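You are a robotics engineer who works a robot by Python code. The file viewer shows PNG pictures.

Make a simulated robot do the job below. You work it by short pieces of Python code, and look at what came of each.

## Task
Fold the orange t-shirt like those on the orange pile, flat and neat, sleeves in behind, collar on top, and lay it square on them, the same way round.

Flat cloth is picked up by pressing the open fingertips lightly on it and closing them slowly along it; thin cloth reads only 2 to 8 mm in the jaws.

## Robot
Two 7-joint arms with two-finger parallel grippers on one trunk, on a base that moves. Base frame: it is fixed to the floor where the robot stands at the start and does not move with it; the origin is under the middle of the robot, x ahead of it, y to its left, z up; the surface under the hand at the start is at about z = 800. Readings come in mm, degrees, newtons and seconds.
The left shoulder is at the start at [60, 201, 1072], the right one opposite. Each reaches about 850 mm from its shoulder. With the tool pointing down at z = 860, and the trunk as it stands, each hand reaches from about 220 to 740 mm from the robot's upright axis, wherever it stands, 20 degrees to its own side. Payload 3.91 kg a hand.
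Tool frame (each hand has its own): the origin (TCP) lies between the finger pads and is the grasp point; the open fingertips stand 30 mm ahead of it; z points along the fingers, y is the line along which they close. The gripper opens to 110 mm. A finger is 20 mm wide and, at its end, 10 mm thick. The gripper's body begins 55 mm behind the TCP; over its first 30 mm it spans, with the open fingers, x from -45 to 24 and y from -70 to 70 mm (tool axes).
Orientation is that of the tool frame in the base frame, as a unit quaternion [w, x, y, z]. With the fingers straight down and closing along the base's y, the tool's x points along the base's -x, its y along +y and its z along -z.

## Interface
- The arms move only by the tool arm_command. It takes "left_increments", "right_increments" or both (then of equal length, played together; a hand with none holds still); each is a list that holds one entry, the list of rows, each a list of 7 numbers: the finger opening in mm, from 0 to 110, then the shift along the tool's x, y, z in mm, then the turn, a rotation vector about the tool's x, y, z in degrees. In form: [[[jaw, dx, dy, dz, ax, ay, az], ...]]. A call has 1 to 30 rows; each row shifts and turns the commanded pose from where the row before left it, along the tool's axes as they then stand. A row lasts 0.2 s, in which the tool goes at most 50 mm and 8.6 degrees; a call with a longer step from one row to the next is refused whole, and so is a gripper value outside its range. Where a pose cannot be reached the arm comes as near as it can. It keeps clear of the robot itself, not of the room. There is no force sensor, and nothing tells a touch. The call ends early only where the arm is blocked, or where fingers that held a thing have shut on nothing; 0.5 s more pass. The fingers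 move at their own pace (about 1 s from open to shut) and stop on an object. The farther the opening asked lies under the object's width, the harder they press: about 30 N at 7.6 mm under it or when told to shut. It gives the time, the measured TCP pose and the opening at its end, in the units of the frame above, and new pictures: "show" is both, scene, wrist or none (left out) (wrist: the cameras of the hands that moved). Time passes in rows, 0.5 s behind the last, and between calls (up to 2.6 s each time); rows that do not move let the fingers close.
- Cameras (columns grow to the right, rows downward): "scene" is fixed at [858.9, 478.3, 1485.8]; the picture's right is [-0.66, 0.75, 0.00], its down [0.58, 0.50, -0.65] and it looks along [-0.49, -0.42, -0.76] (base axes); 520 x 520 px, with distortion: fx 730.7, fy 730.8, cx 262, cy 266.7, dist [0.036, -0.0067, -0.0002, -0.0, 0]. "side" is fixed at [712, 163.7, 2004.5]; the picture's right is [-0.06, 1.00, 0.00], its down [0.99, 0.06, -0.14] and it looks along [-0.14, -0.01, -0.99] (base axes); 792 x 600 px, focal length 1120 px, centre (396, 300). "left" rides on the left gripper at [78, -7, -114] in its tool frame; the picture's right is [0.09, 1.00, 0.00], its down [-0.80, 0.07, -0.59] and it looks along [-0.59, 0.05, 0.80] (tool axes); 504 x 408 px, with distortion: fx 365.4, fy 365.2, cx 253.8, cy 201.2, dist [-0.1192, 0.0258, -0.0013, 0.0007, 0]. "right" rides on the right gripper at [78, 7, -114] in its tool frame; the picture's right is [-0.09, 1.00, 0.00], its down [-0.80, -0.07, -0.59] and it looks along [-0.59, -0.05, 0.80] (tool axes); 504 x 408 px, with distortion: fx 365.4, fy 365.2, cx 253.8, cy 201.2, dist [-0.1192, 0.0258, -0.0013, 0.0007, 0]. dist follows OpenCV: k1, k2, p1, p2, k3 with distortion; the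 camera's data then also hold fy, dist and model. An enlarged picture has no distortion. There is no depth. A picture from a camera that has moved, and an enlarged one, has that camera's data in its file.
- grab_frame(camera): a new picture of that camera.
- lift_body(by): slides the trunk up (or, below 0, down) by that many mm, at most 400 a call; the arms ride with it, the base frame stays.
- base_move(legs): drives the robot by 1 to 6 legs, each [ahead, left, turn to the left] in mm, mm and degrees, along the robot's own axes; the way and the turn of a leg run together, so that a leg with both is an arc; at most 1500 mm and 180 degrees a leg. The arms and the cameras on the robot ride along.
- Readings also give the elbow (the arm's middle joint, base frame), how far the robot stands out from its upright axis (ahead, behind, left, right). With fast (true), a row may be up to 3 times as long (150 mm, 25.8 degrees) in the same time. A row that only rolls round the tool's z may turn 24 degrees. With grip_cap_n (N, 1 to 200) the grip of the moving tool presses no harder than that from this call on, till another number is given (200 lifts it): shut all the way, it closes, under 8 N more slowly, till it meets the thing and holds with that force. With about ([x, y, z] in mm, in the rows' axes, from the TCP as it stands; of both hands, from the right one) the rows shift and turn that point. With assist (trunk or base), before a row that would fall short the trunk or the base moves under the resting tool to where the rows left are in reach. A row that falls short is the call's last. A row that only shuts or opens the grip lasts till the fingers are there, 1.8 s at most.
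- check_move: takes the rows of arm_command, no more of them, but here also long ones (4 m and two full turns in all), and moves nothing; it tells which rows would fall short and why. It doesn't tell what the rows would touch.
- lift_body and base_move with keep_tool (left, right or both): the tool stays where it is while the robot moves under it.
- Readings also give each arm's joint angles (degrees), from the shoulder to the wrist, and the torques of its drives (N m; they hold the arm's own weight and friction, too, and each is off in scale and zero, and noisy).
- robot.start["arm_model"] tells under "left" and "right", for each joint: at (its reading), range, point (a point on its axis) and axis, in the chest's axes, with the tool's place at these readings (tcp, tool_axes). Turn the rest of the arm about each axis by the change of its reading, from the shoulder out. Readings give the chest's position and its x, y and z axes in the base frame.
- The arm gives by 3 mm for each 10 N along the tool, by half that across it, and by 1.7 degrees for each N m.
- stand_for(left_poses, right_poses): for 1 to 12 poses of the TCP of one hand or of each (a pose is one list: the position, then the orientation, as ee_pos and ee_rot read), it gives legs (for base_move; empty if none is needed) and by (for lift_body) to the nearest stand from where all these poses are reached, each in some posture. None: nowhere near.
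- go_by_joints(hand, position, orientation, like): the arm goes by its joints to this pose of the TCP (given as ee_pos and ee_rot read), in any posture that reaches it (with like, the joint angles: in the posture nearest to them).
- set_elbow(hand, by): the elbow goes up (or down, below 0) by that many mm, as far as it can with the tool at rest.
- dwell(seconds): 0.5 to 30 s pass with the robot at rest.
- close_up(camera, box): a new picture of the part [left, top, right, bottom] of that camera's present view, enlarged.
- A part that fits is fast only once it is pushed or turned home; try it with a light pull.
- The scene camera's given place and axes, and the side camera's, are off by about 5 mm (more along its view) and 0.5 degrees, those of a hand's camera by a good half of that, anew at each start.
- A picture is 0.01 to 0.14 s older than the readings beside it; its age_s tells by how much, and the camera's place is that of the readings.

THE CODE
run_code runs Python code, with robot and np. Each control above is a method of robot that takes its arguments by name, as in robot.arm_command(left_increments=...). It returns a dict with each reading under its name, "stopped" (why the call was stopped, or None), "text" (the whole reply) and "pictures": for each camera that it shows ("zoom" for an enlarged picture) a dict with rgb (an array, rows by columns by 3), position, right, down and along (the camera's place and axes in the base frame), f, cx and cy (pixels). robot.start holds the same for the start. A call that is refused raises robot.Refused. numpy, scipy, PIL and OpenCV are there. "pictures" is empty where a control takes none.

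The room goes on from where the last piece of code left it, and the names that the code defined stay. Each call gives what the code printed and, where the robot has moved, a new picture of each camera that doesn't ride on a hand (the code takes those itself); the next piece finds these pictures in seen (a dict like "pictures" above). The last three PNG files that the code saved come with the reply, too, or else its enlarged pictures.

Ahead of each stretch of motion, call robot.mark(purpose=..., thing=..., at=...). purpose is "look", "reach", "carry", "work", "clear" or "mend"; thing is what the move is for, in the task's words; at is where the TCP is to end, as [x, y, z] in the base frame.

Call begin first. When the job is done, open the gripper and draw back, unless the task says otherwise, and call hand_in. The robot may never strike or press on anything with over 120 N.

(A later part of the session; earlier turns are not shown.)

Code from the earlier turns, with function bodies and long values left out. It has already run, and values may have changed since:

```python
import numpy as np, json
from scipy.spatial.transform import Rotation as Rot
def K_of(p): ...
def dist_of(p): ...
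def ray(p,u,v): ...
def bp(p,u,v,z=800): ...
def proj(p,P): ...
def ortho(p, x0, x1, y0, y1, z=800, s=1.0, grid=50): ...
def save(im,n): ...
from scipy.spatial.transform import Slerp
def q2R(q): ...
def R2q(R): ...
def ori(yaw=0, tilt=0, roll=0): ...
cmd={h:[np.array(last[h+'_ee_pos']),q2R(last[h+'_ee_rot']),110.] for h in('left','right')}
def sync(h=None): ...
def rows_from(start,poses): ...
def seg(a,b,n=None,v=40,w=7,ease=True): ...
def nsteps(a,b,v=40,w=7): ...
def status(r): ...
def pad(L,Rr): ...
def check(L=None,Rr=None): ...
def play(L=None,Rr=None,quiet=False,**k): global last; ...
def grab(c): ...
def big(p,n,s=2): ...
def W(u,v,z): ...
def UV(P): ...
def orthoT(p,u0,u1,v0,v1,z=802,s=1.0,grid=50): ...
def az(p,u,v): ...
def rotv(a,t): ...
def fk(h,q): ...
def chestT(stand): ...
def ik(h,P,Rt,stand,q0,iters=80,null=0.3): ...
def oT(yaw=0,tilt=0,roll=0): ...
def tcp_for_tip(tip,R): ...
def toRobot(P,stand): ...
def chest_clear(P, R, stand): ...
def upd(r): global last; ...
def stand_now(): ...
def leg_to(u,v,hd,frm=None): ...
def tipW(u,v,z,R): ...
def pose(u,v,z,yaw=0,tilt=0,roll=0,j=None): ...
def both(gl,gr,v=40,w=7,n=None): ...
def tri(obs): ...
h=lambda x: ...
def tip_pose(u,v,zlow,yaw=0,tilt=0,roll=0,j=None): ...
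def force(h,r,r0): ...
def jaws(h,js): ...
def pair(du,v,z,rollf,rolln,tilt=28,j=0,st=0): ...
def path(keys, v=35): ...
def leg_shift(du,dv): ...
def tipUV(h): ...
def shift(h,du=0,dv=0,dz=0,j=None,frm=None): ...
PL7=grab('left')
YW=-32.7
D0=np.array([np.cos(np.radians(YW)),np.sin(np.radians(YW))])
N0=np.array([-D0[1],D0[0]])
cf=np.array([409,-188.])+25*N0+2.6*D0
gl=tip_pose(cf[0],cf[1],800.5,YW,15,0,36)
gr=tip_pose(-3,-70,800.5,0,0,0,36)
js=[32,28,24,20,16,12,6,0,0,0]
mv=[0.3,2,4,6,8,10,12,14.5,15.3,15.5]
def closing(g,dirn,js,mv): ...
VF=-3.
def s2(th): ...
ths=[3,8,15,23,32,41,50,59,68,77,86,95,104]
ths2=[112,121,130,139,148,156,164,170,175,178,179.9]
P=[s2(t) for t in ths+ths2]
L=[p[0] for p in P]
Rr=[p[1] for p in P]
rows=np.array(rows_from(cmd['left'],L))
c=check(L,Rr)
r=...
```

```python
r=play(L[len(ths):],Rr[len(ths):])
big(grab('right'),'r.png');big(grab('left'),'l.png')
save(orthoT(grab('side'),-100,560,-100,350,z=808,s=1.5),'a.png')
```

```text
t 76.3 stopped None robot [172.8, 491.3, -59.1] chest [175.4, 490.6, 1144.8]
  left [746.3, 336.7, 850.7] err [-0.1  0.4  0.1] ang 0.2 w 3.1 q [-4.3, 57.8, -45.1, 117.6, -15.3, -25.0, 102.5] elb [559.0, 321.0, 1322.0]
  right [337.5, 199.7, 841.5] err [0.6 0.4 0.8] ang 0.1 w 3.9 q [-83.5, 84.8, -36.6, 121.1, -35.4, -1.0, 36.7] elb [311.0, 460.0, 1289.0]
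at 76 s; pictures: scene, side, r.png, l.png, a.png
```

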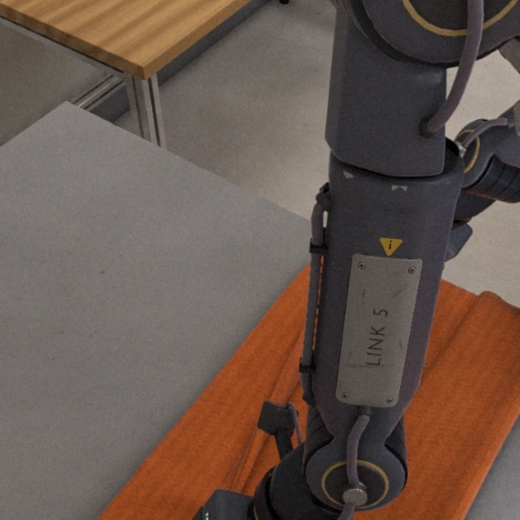

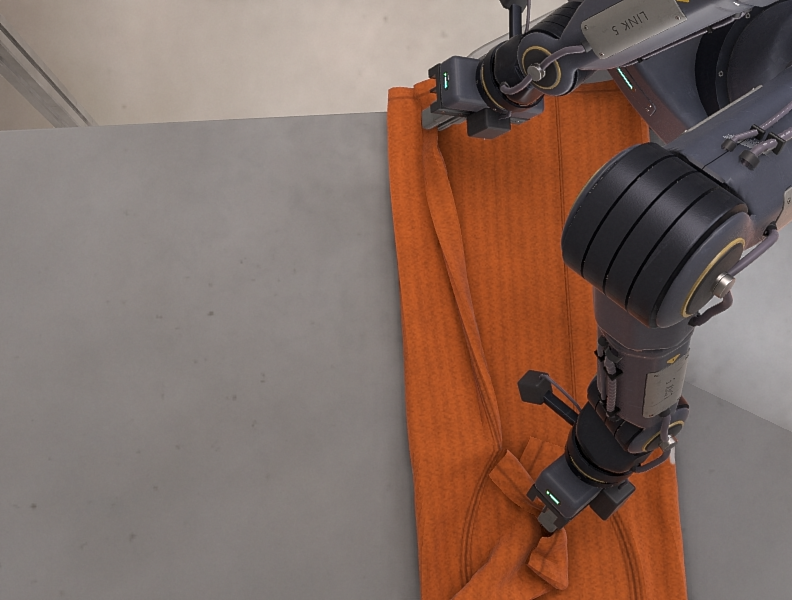

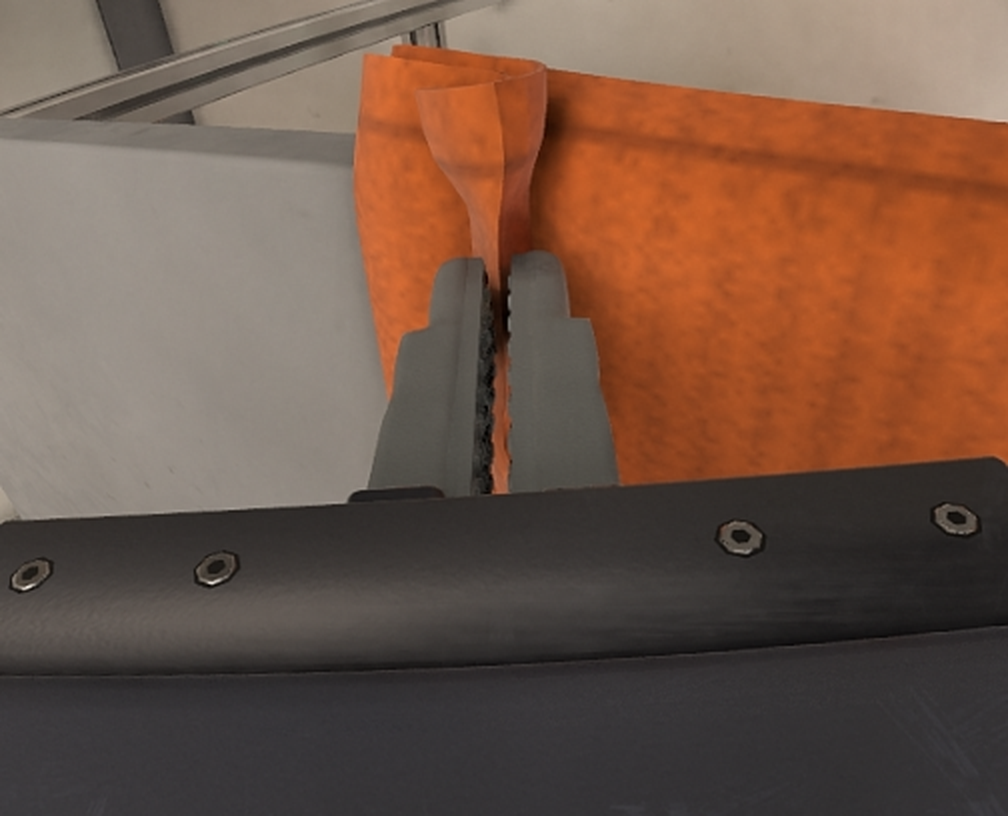

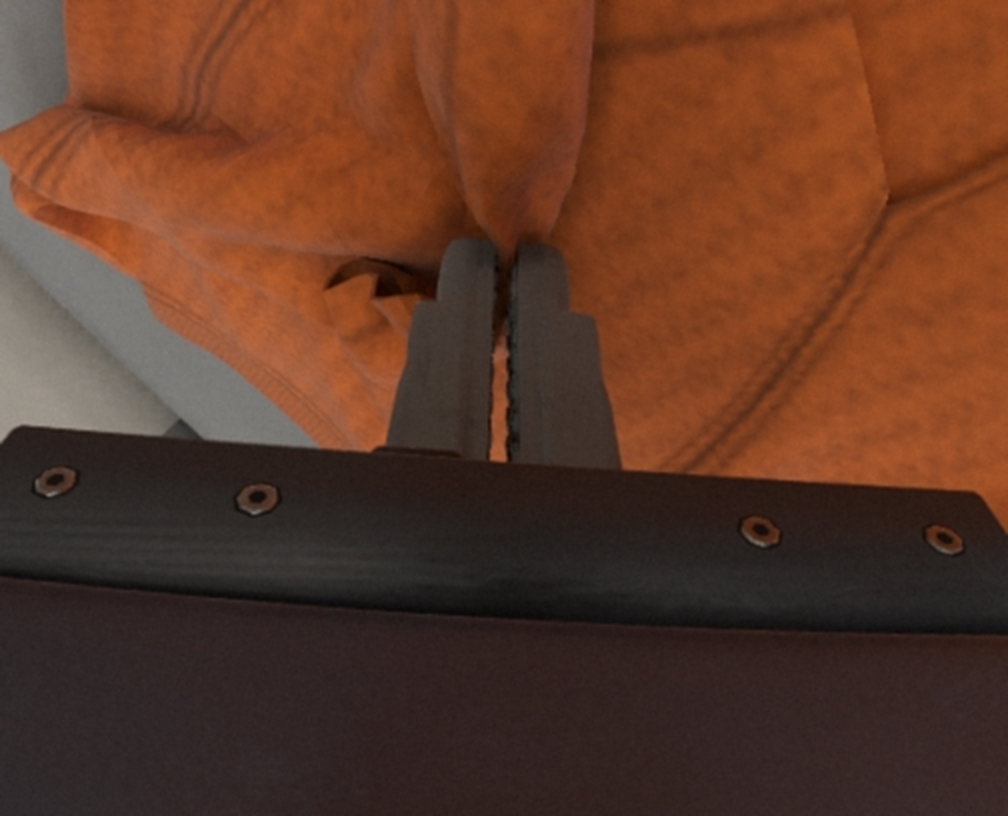

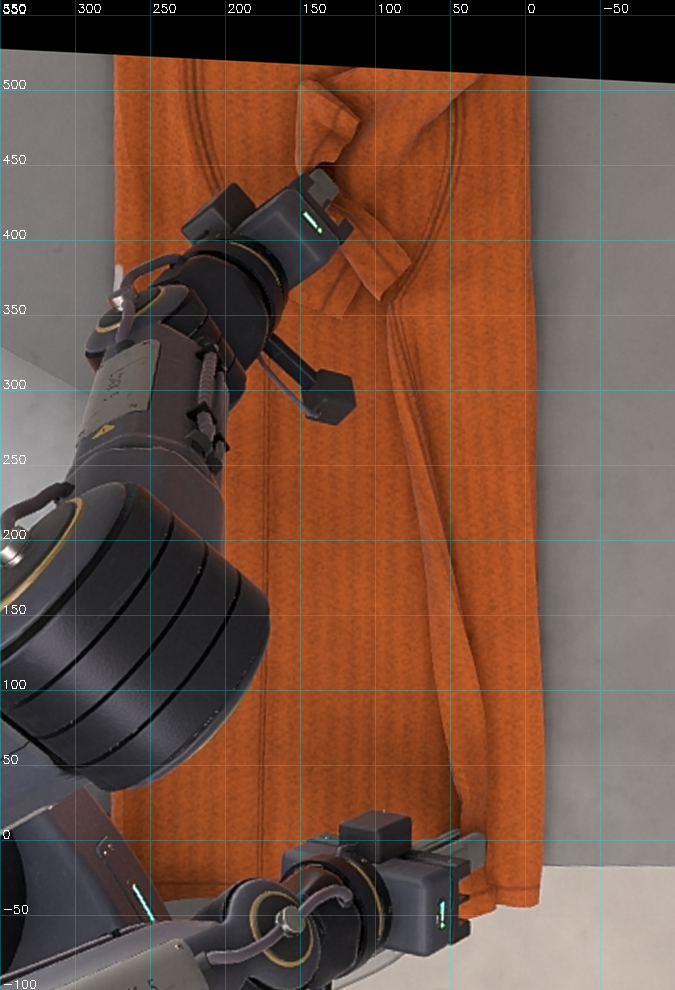

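```python
robot.mark(purpose='clear',thing='orange t-shirt',at=W(400,190,960).round().tolist())
gl0=tuple(cmd['left']);gr0=tuple(cmd['right'])
L=[shift('left',0,1,0,0),shift('left',0,2,0,0),shift('left',0,2,1,12),shift('left',0,3,2,22),shift('left',0,5,3,22),shift('left',-3,14,5,22),shift('left',-8,28,12,22),shift('left',-14,42,28,22)]
Rr=[tip_pose(-3,44,815,0,0,-29,0),tip_pose(-3,47,815,0,0,-28,0),tip_pose(-3,47.5,815,0,0,-27,12),tip_pose(-3,48,816,0,0,-26,20),tip_pose(-3,52,816,0,0,-23,20),tip_pose(-3,63,817,0,0,-18,20),tip_pose(-3,77,822,0,0,-12,20),tip_pose(-3,88,838,0,0,-6,20)]
gl=pose(400,170,990,0,15,0,36);gr=pose(-20,60,930,0,0,0,36)
n=9;L+=seg(L[-1],gl,n);Rr+=seg(Rr[-1],gr,n)
print(min(chest_clear(p[0],p[1],stand_now()) for p in Rr))
c=check(L,Rr)
if 'every row is in reach' in c['text']:
    r=play(L,Rr)
    PL9=grab('left');PR9=grab('right');Pd4=grab('side');big(PL9,'l.png');save(orthoT(Pd4,-100,560,-100,350,z=808,s=1.5),'a.png');save(orthoT(PL9,380,700,-80,330,z=808,s=2.4),'b.png')
```

```text
33.76070762498392
every row is in reach
t 80.2 stopped None robot [172.8, 491.3, -59.1] chest [174.8, 490.2, 1144.3]
  left [716.6, 356.7, 1019.7] err [-0.6  0.7  0.7] ang 0.2 w 36.1 q [-5.4, 18.3, -29.7, 114.7, -35.4, 34.8, 69.8] elb [517.0, 505.0, 1449.0]
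  right [319.0, 201.2, 960.7] err [-0.5 -0.2  0.7] ang 0.3 w 35.9 q [-30.0, 40.5, 4.1, 122.0, -36.3, 34.3, 1.5] elb [142.0, 181.0, 1424.0]
at 80 s; pictures: scene, side, l.png, a.png, b.png
```

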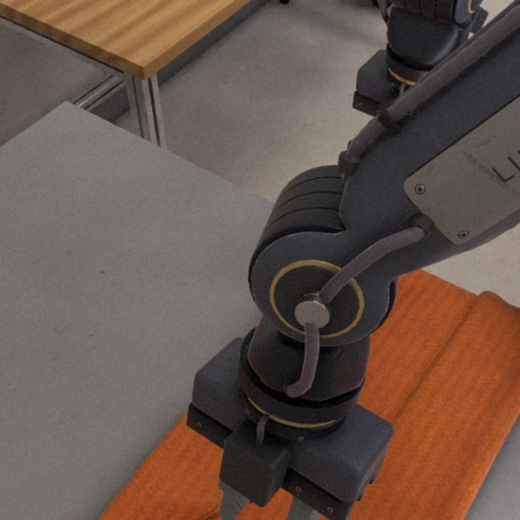

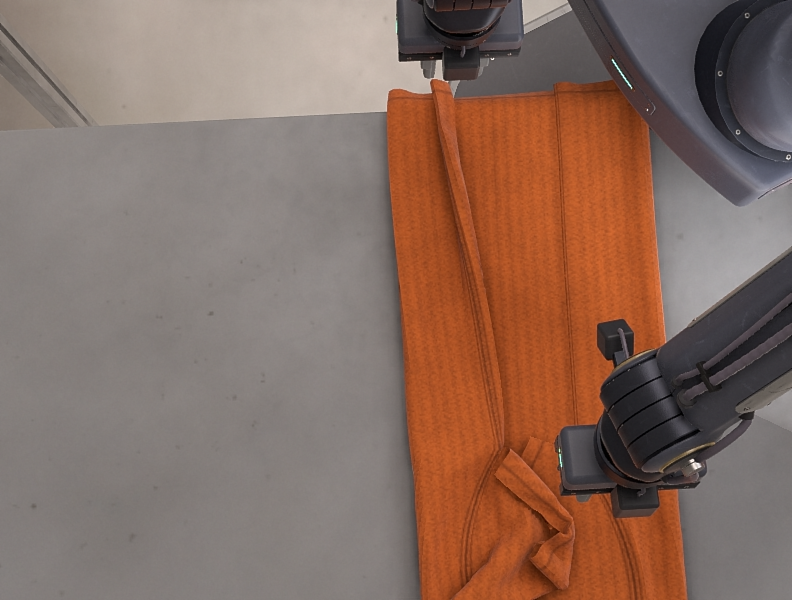

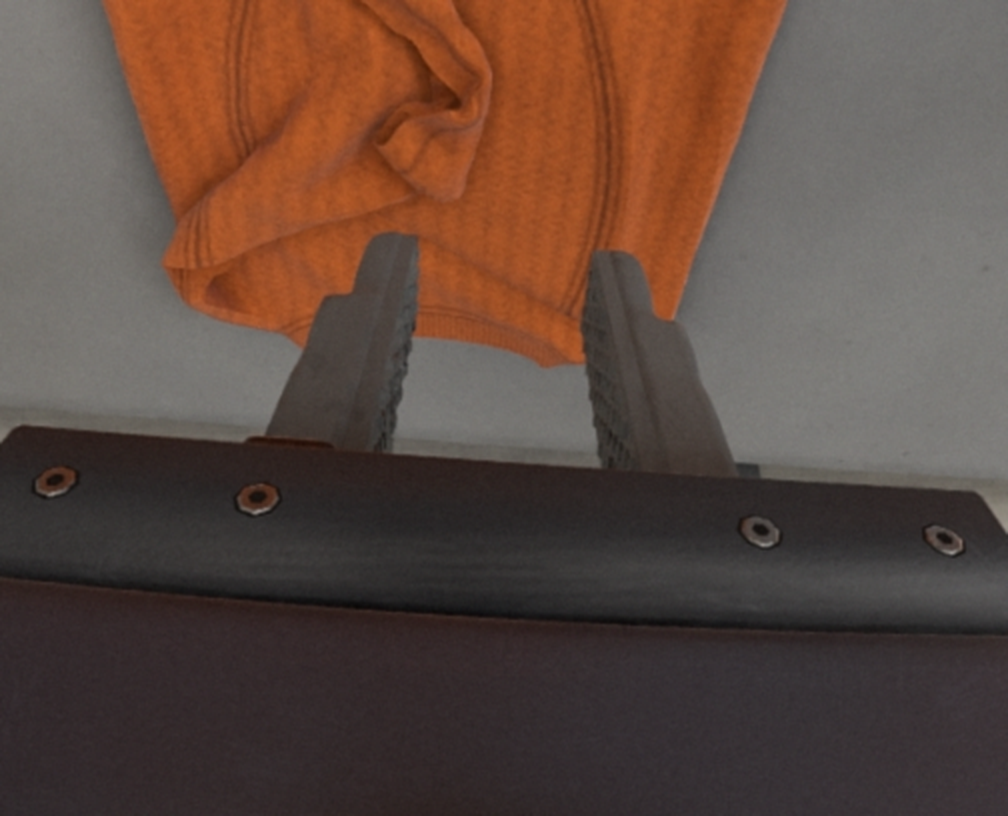

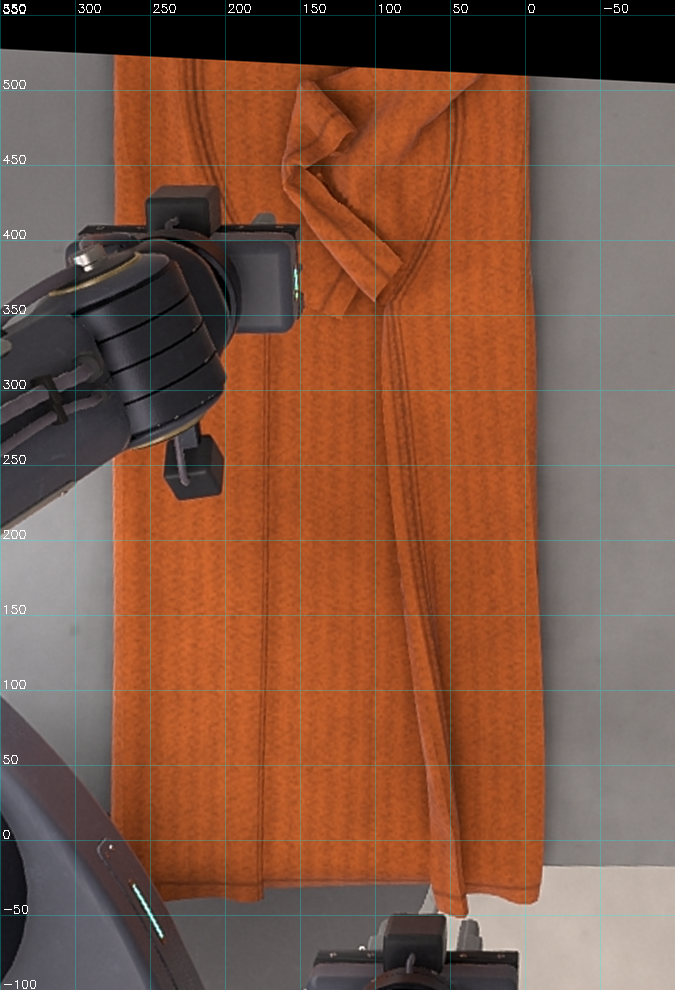

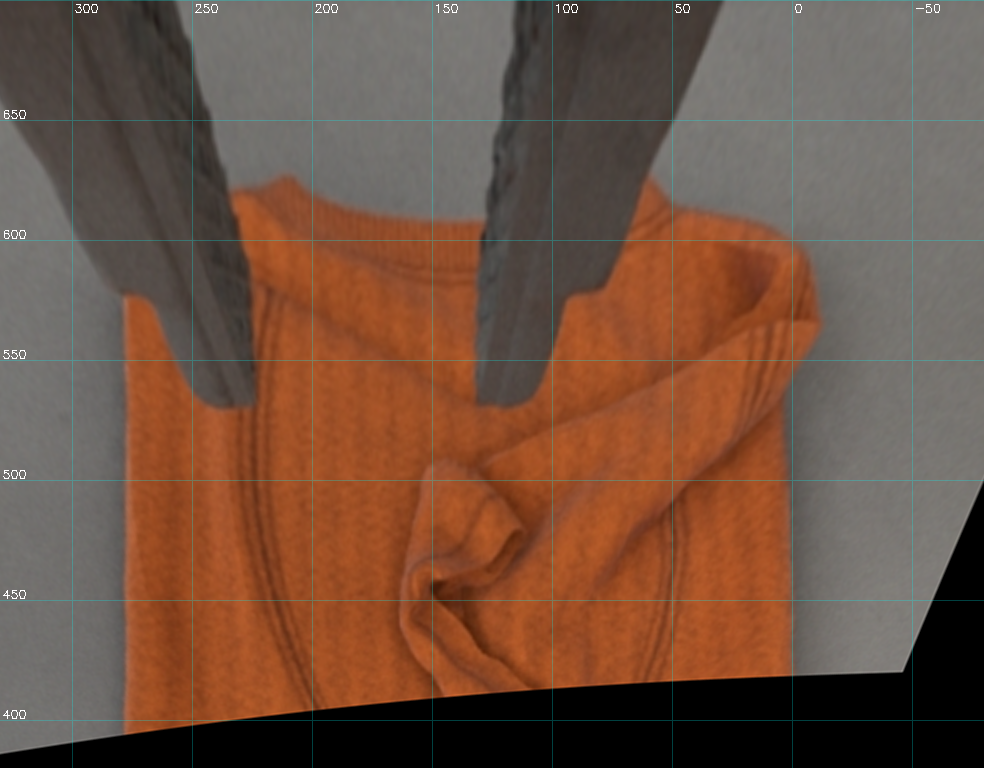

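```python
z=robot.close_up(camera='side',box=[440,430,620,600]);ZS=z['pictures']['zoom'];save(orthoT(ZS,330,520,0,220,z=815,s=4.5,grid=20),'a.png')
z=robot.close_up(camera='left',box=[70,0,270,180]);ZL=z['pictures']['zoom'];big(ZL,'b.png')
z=robot.close_up(camera='right',box=[130,0,330,160]);ZR=z['pictures']['zoom'];big(ZR,'c.png')
```

```text
at 80 s; pictures: a.png, b.png, c.png
```

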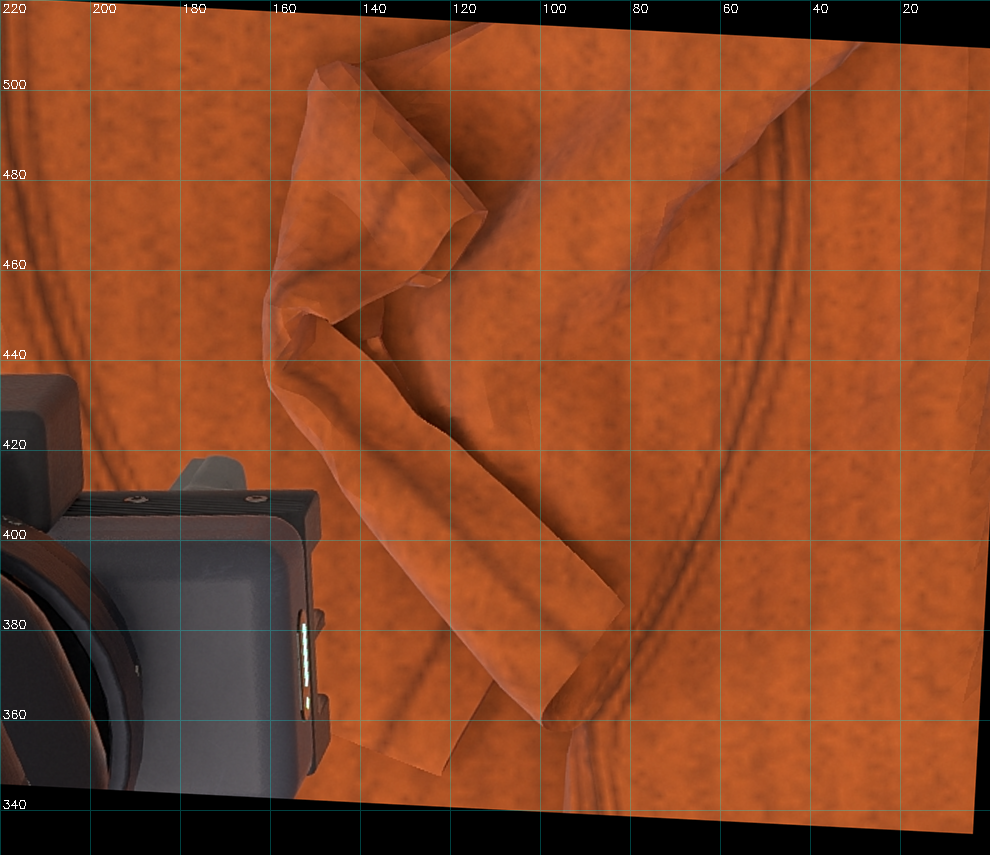

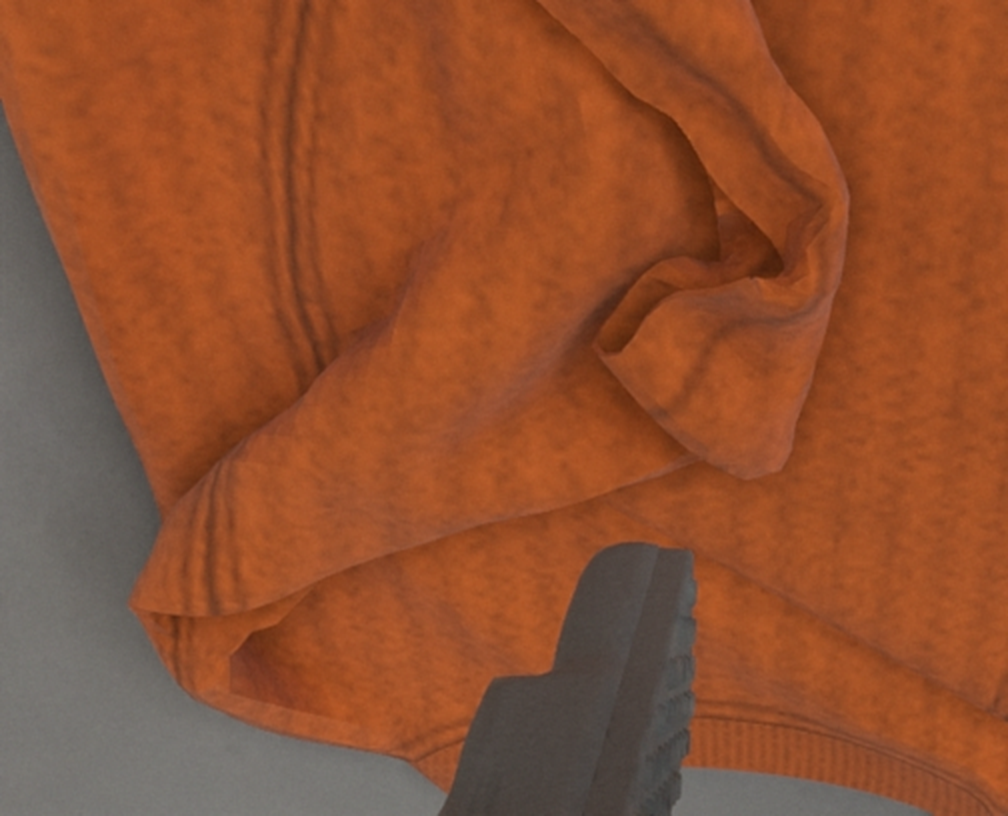

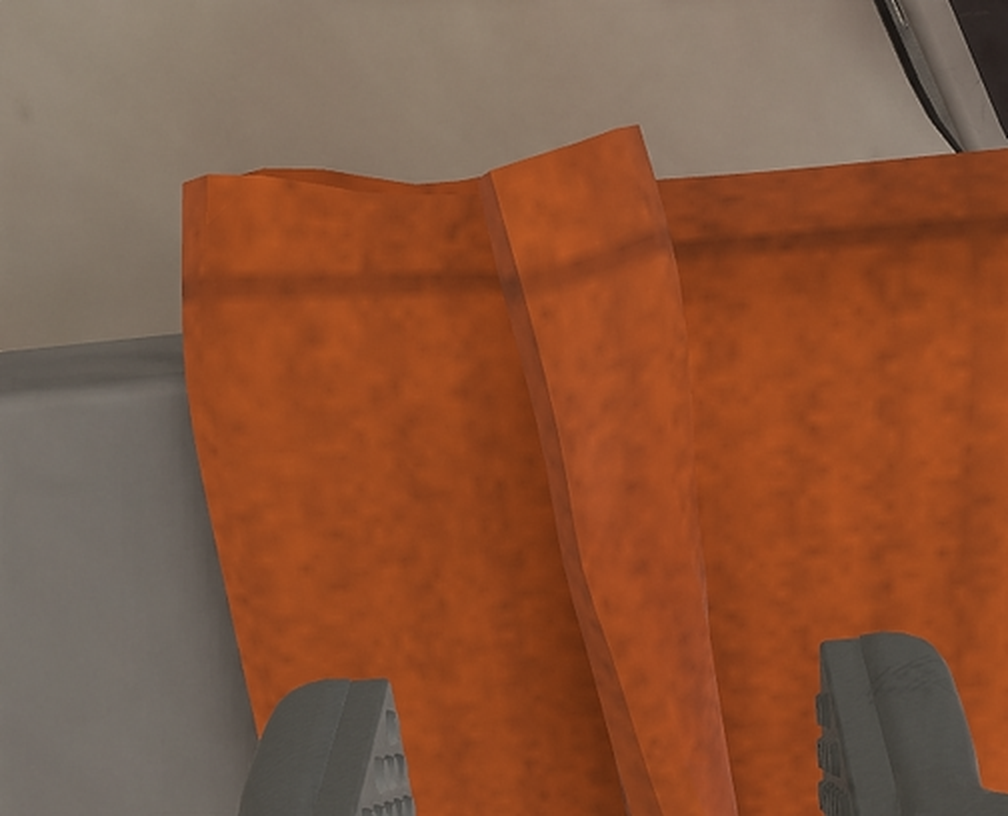

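```python
def side_px(P,u,v,z=815): return proj(P,W(u,v,z))[0]
def o2s(c,r): return side_px(ZS,520-r/4.5,220-c/4.5)
for name,s,l in [('tip',(486,212),(598,350)),('fold top',(325,63),(775,474)),('notch',(305,312),(790,285)),('cuff low layer',(440,283),(655,266)),('fold right',(263,320),(848,215)),('cuff mid',(420,418),(660,108))]:
    print(name,tri([(ZS,*o2s(*s)),(ZL,h(l[0]),h(l[1]))]))
z=robot.close_up(camera='side',box=[375,60,505,160]);ZS2=z['pictures']['zoom'];save(ZS2['rgb'],'a.png')
z=robot.close_up(camera='scene',box=[330,240,520,430]);save(z['pictures']['zoom']['rgb'],'b.png')
```

```text
tip (array([473.1, 112.7, 816.8]), [0.9, 0.9])
fold top (array([507.3, 150.2, 807.1]), [1.2, 1.2])
notch (array([450.5, 152.3, 823.4]), [1.3, 1.3])
cuff low layer (array([458.1, 124. , 808. ]), [1.0, 1.0])
fold right (array([450. , 164.2, 796. ]), [0.4, 0.4])
cuff mid (array([427.1, 127.1, 807.3]), [0.7, 0.7])
at 80 s; pictures: a.png, b.png
```

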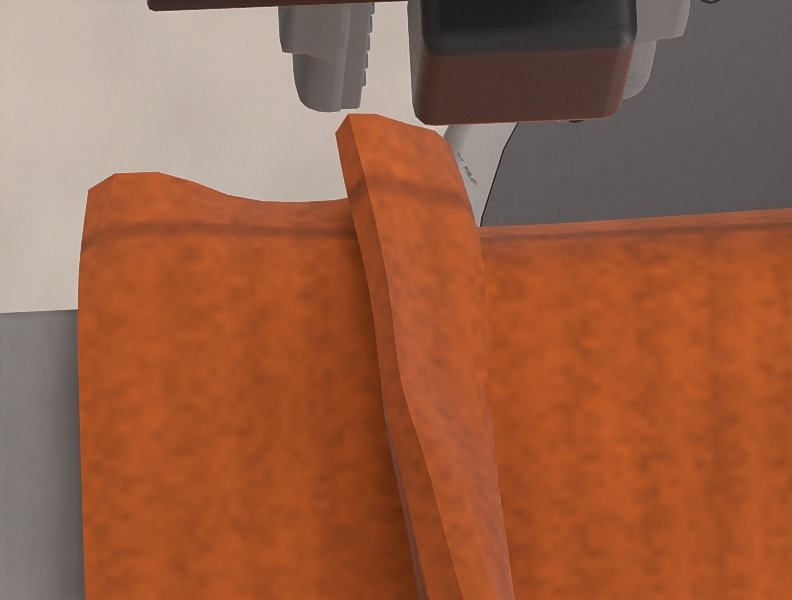

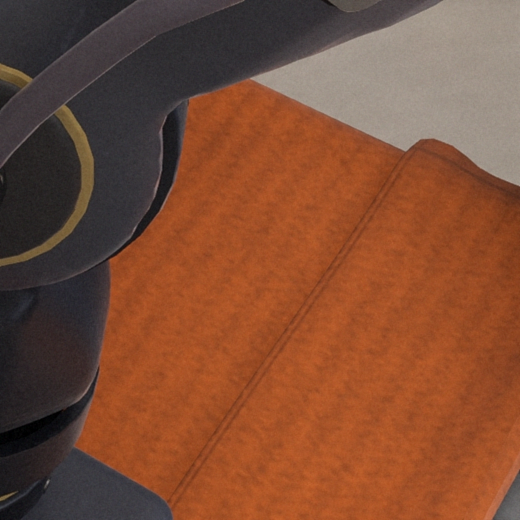

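```python
from scipy.interpolate import PchipInterpolator
def curve(start,keys,v=30,w=6,n=None):
    # smooth path from pose 'start' through the poses in keys
    Ps=[start]+list(keys);X=np.array([p[0] for p in Ps],float);Rs=Rot.from_matrix([p[1] for p in Ps])
    vs=np.array(v if np.ndim(v) else [v]*len(keys),float)
    d=np.maximum(np.linalg.norm(np.diff(X,axis=0),axis=1)/vs,np.degrees((Rs[:-1].inv()*Rs[1:]).magnitude())/w);s=np.r_[0,np.cumsum(np.maximum(d,.3))]
    n=n or int(np.ceil(s[-1]*1.15));t=np.arange(1,n+1)/n;t=(.7*t+.3*(3*t*t-2*t**3))*s[-1];t[-1]=s[-1]
    f=PchipInterpolator(s,X,axis=0);sl=Slerp(s,Rs)
    return [(f(x),sl(x).as_matrix(),Ps[min(len(Ps)-1,int(np.searchsorted(s,x)))][2]) for x in t]
def maxstep(h,P):
    r=np.array(rows_from(cmd[h],P));return np.linalg.norm(r[:,1:4],axis=1).max().round(1),np.linalg.norm(r[:,4:],axis=1).max().round(1)
Rr=curve(cmd['right'],[tip_pose(3,30,845,0,0,0,0),tip_pose(4,30,815,0,0,0,0),tip_pose(4,42,812,0,0,0,0),tip_pose(4,98,811,0,0,0,0),tip_pose(-2,102,835,0,0,0,0),tip_pose(-40,70,900,0,0,0,30)],v=[30,14,10,12,15,25])
L=curve(cmd['left'],[pose(466,92,862,0,0,35,40)],n=len(Rr)-6)
print(len(Rr),maxstep('left',L),maxstep('right',Rr),min(chest_clear(p[0],p[1],stand_now()) for p in Rr))
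c=check(L,Rr)
if 'every row is in reach' in c['text']:
    robot.mark(purpose='mend',thing='orange t-shirt: rolled side seam and bunched sleeve',at=L[-1][0].round().tolist())
    r=play(L,Rr)
    PL10=grab('left');big(PL10,'l.png');save(orthoT(grab('side'),-100,560,-100,350,z=808,s=1.5),'a.png');big(grab('right'),'r.png')
```

```text
19 (np.float64(15.8), np.float64(3.4)) (np.float64(24.4), np.float64(0.0)) 52.33342528936291
every row is in reach
t 84.6 stopped None robot [172.8, 491.3, -59.1] chest [175.5, 489.5, 1144.3]
  left [801.8, 270.0, 886.6] err [0.8 0.5 0. ] ang 0.3 w 40.0 q [10.8, 70.1, -21.1, 49.3, -21.9, 83.5, 55.8] elb [619.0, 325.0, 1232.0]
  right [298.5, 209.0, 930.9] err [-0.1 -0.2  0.9] ang 0.4 w 30.0 q [-32.8, 43.6, -1.6, 126.7, -39.2, 25.4, 4.3] elb [162.0, 186.0, 1418.0]
at 85 s; pictures: scene, side, l.png, a.png, r.png
```

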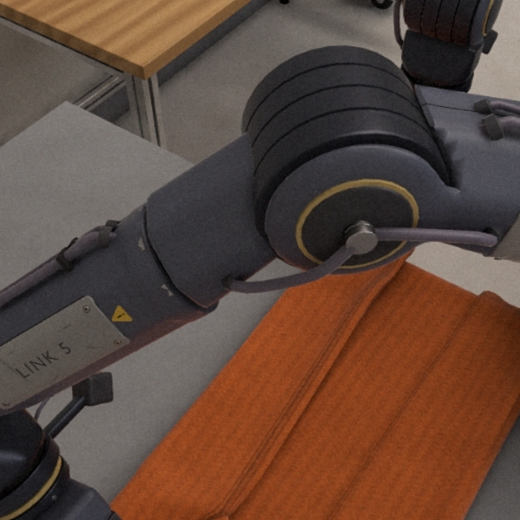

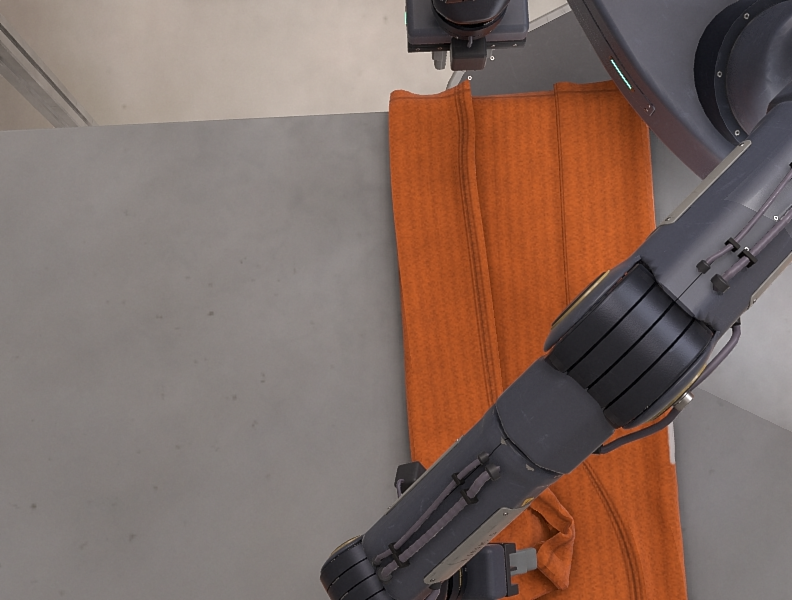

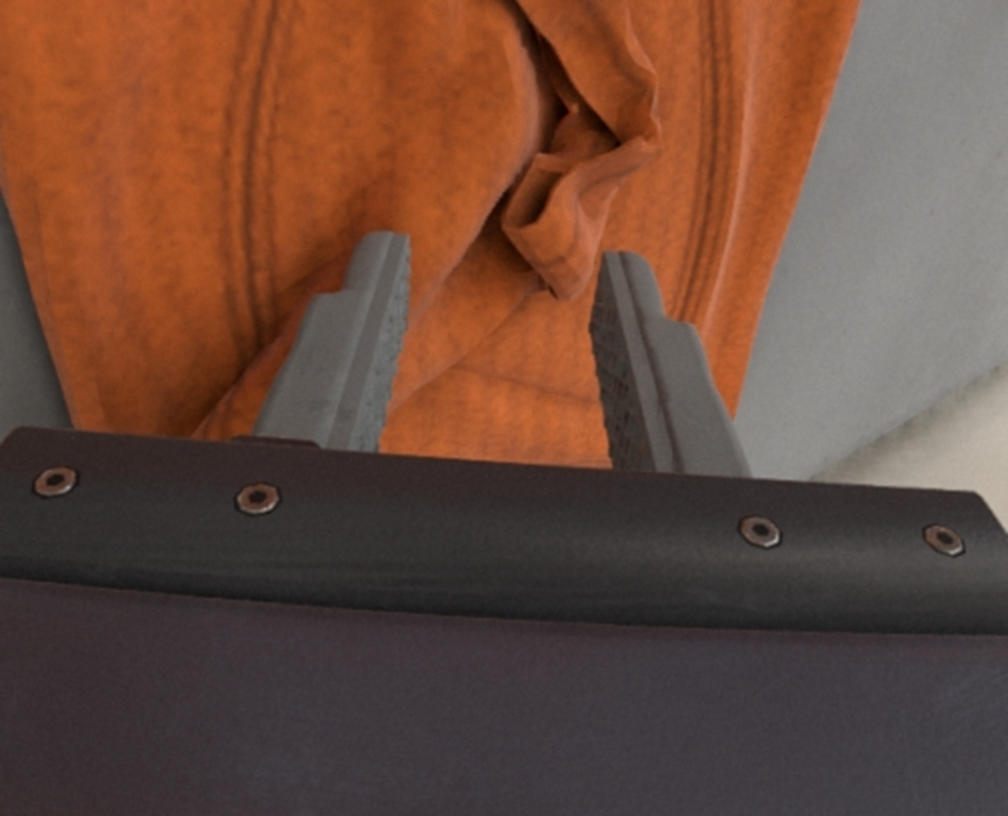

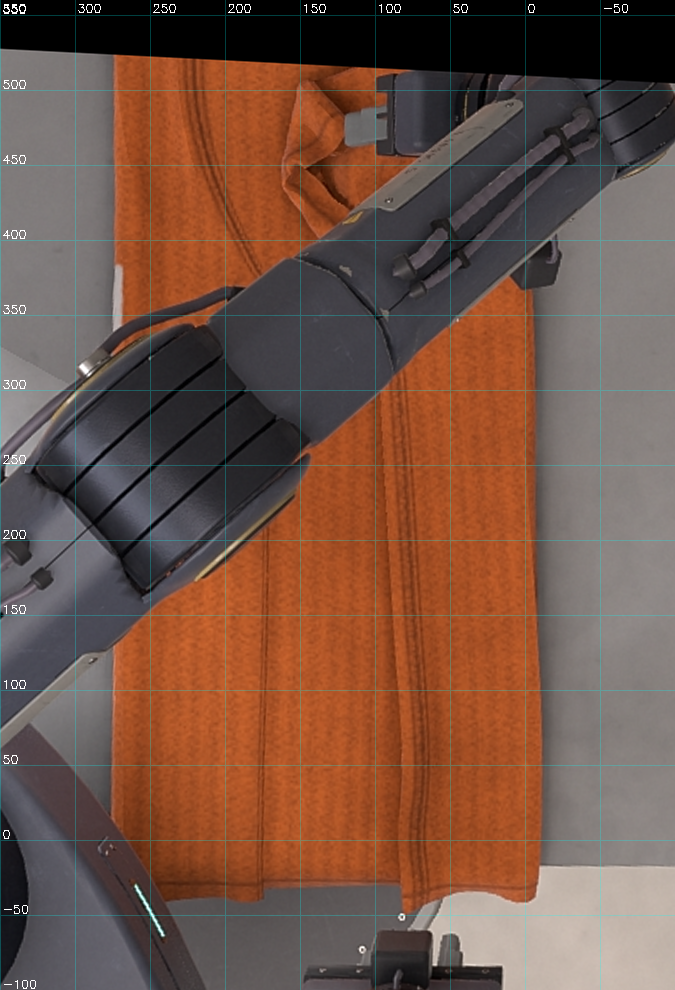

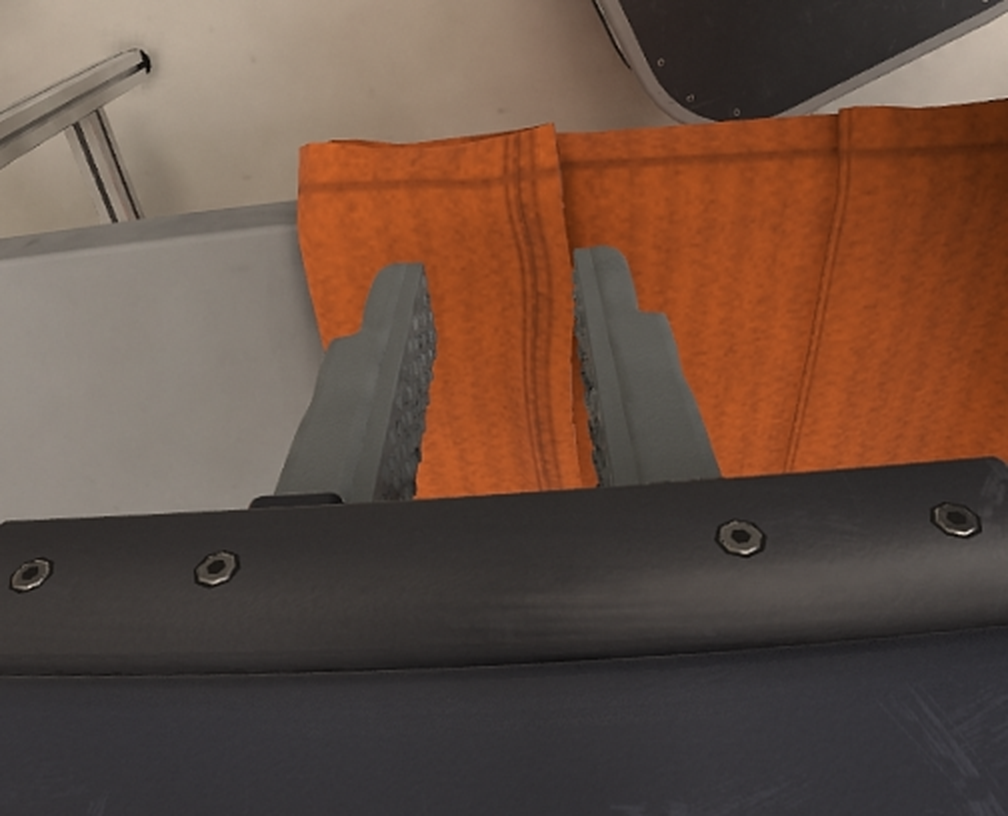

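```python
z=robot.close_up(camera='left',box=[190,20,370,170]);ZL5=z['pictures']['zoom'];big(ZL5,'a.png')
print('tip',tri([(PL10,h(518),h(230)),(ZL,h(598),h(350))]),tri([(PL10,h(518),h(230)),(ZL,h(598),h(350)),(ZS,*o2s(486,212))]))
print('fold top',tri([(PL10,h(565),h(299)),(ZL,h(765),h(476))]))
print('low layer',tri([(PL10,h(537),h(155)),(ZL,h(655),h(266))]))
print('notch',tri([(PL10,h(643),h(138)),(ZL,h(790),h(280))]))
```

```text
tip (array([464.7, 116.3, 832.6]), [1.0, 1.0]) (array([468. , 114.6, 830. ]), [3.8, 2.6, 5.4])
fold top (array([500.6, 149.6, 818.6]), [0.4, 0.4])
low layer (array([449.3, 127. , 824.3]), [0.0, 0.0])
notch (array([443.4, 154. , 835.6]), [0.4, 0.4])
at 85 s; pictures: a.png
```

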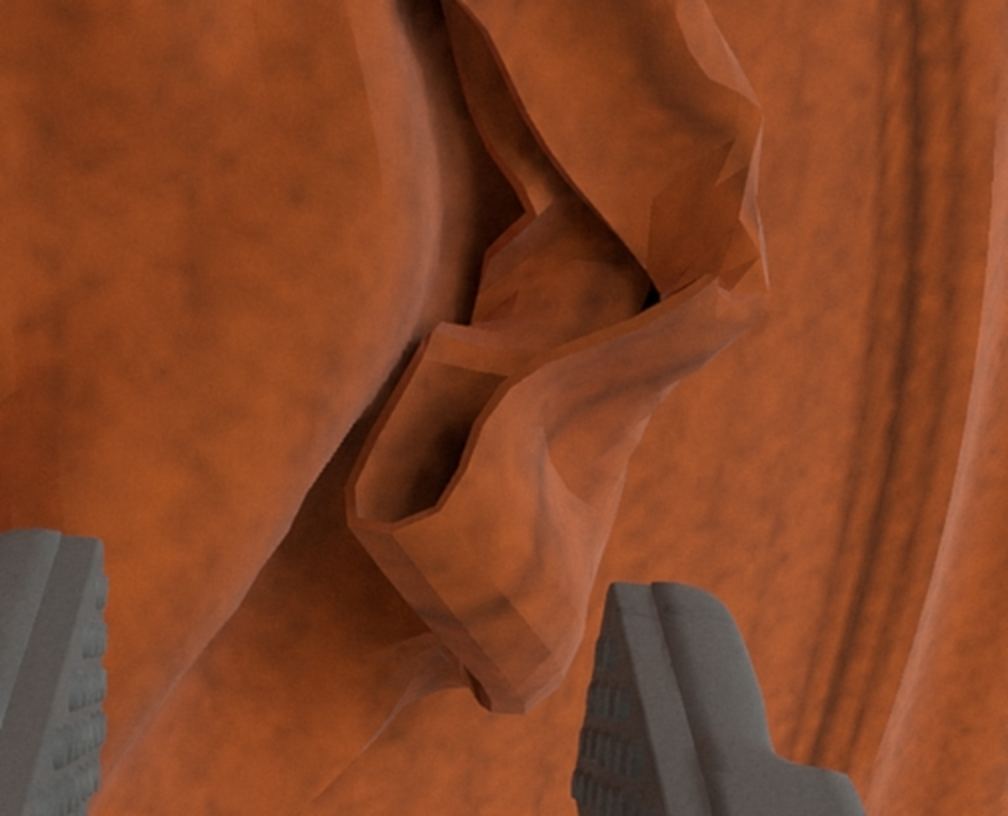

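```python
def low_pose(u,v,z,w,j=None,roll=35,yaw=0,tilt=0):
    R=oT(yaw,tilt,roll);return (W(u,v,z)+w/2*R[:,1]-30*R[:,2],R,w if j is None else j)
L=curve(cmd['left'],[low_pose(473,97,830,40),low_pose(473,107,819.5,40),low_pose(472,123,819,40)],v=[12,8,7])
for i,(w,j) in enumerate([(39,34),(34,28),(28,22),(22,16),(16,10),(10,0),(5,0),(4.5,0),(4.4,0)]):
    L.append(low_pose(472,123+min(i,6)*1.1,819+min(i,6)*.6,w,j))
robot.mark(purpose='mend',thing='orange t-shirt: tip of the bunched sleeve',at=L[-1][0].round().tolist())
r=play(L,None)
big(grab('left'),'l.png');z=robot.close_up(camera='left',box=[160,40,340,190]);big(z['pictures']['zoom'],'a.png')
```

```text
t 88.7 stopped None robot [172.8, 491.3, -59.1] chest [175.3, 489.6, 1144.3]
  left [802.6, 309.6, 849.1] err [-0.   0.3  0.7] ang 0.2 w 2.0 q [13.3, 69.9, -22.2, 56.6, -22.7, 74.7, 56.3] elb [629.0, 335.0, 1229.0]
  right [298.6, 209.1, 930.8] err [ 0.  -0.1  0.8] ang 0.5 w 30.0 q [-32.9, 43.6, -1.6, 126.7, -39.2, 25.4, 4.4] elb [162.0, 186.0, 1418.0]
at 90 s; pictures: scene, side, l.png, a.png
```

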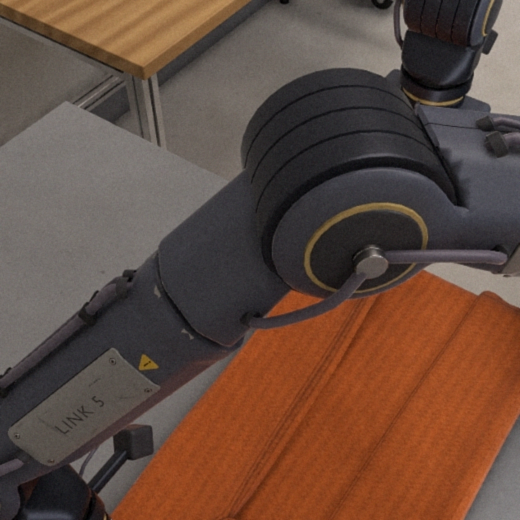

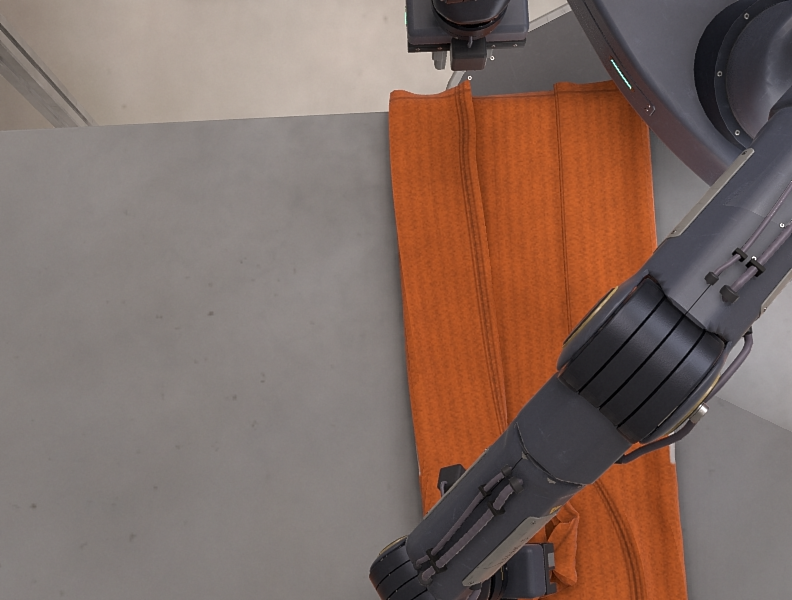

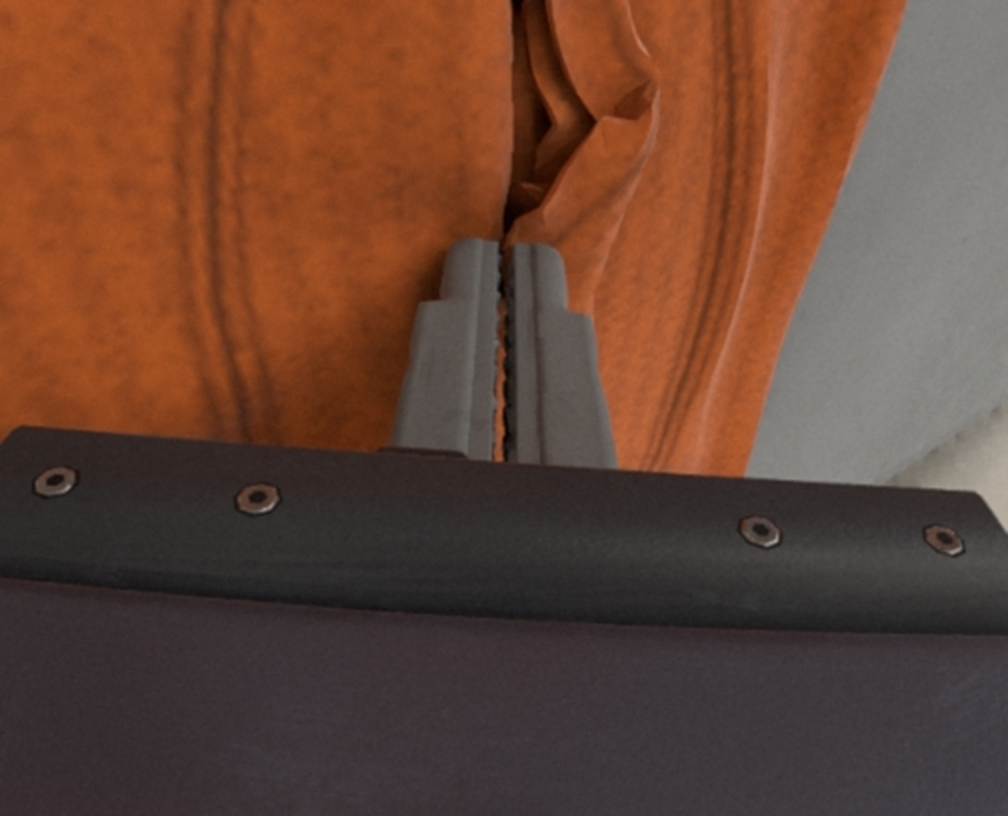

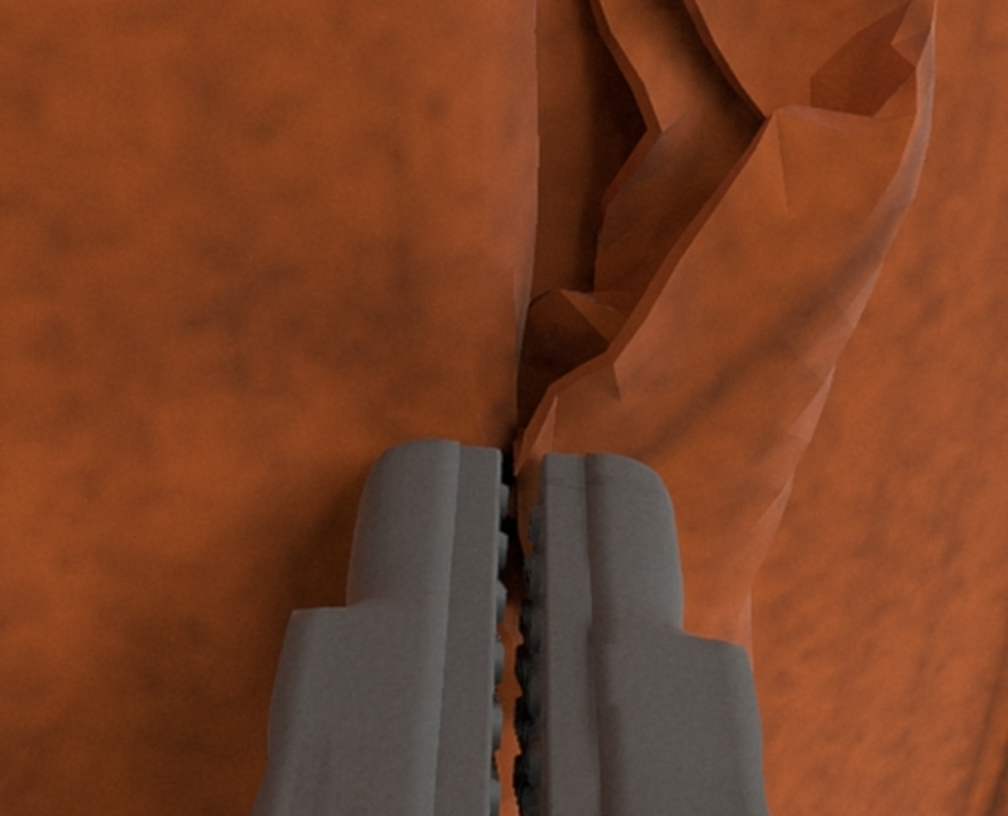

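```python
L=curve(cmd['left'],[pose(472,140,845,0,0,28,0),pose(472,155,880,0,5,10,0)],v=14)
r=play(L,None)
big(grab('left'),'l.png');z=robot.close_up(camera='left',box=[160,40,340,190]);big(z['pictures']['zoom'],'a.png')
```

```text
t 93.8 stopped None robot [172.8, 491.3, -59.1] chest [175.2, 490.0, 1144.3]
  left [796.2, 344.5, 909.0] err [ 0.1  0.1 -0.4] ang 0.5 w 1.8 q [15.4, 44.1, -19.7, 88.1, -22.0, 43.3, 52.7] elb [615.0, 423.0, 1351.0]
  right [298.6, 209.1, 930.8] err [ 0.  -0.1  0.8] ang 0.4 w 30.0 q [-32.8, 43.7, -1.6, 126.6, -39.2, 25.4, 4.3] elb [162.0, 186.0, 1418.0]
at 94 s; pictures: scene, side, l.png, a.png
```

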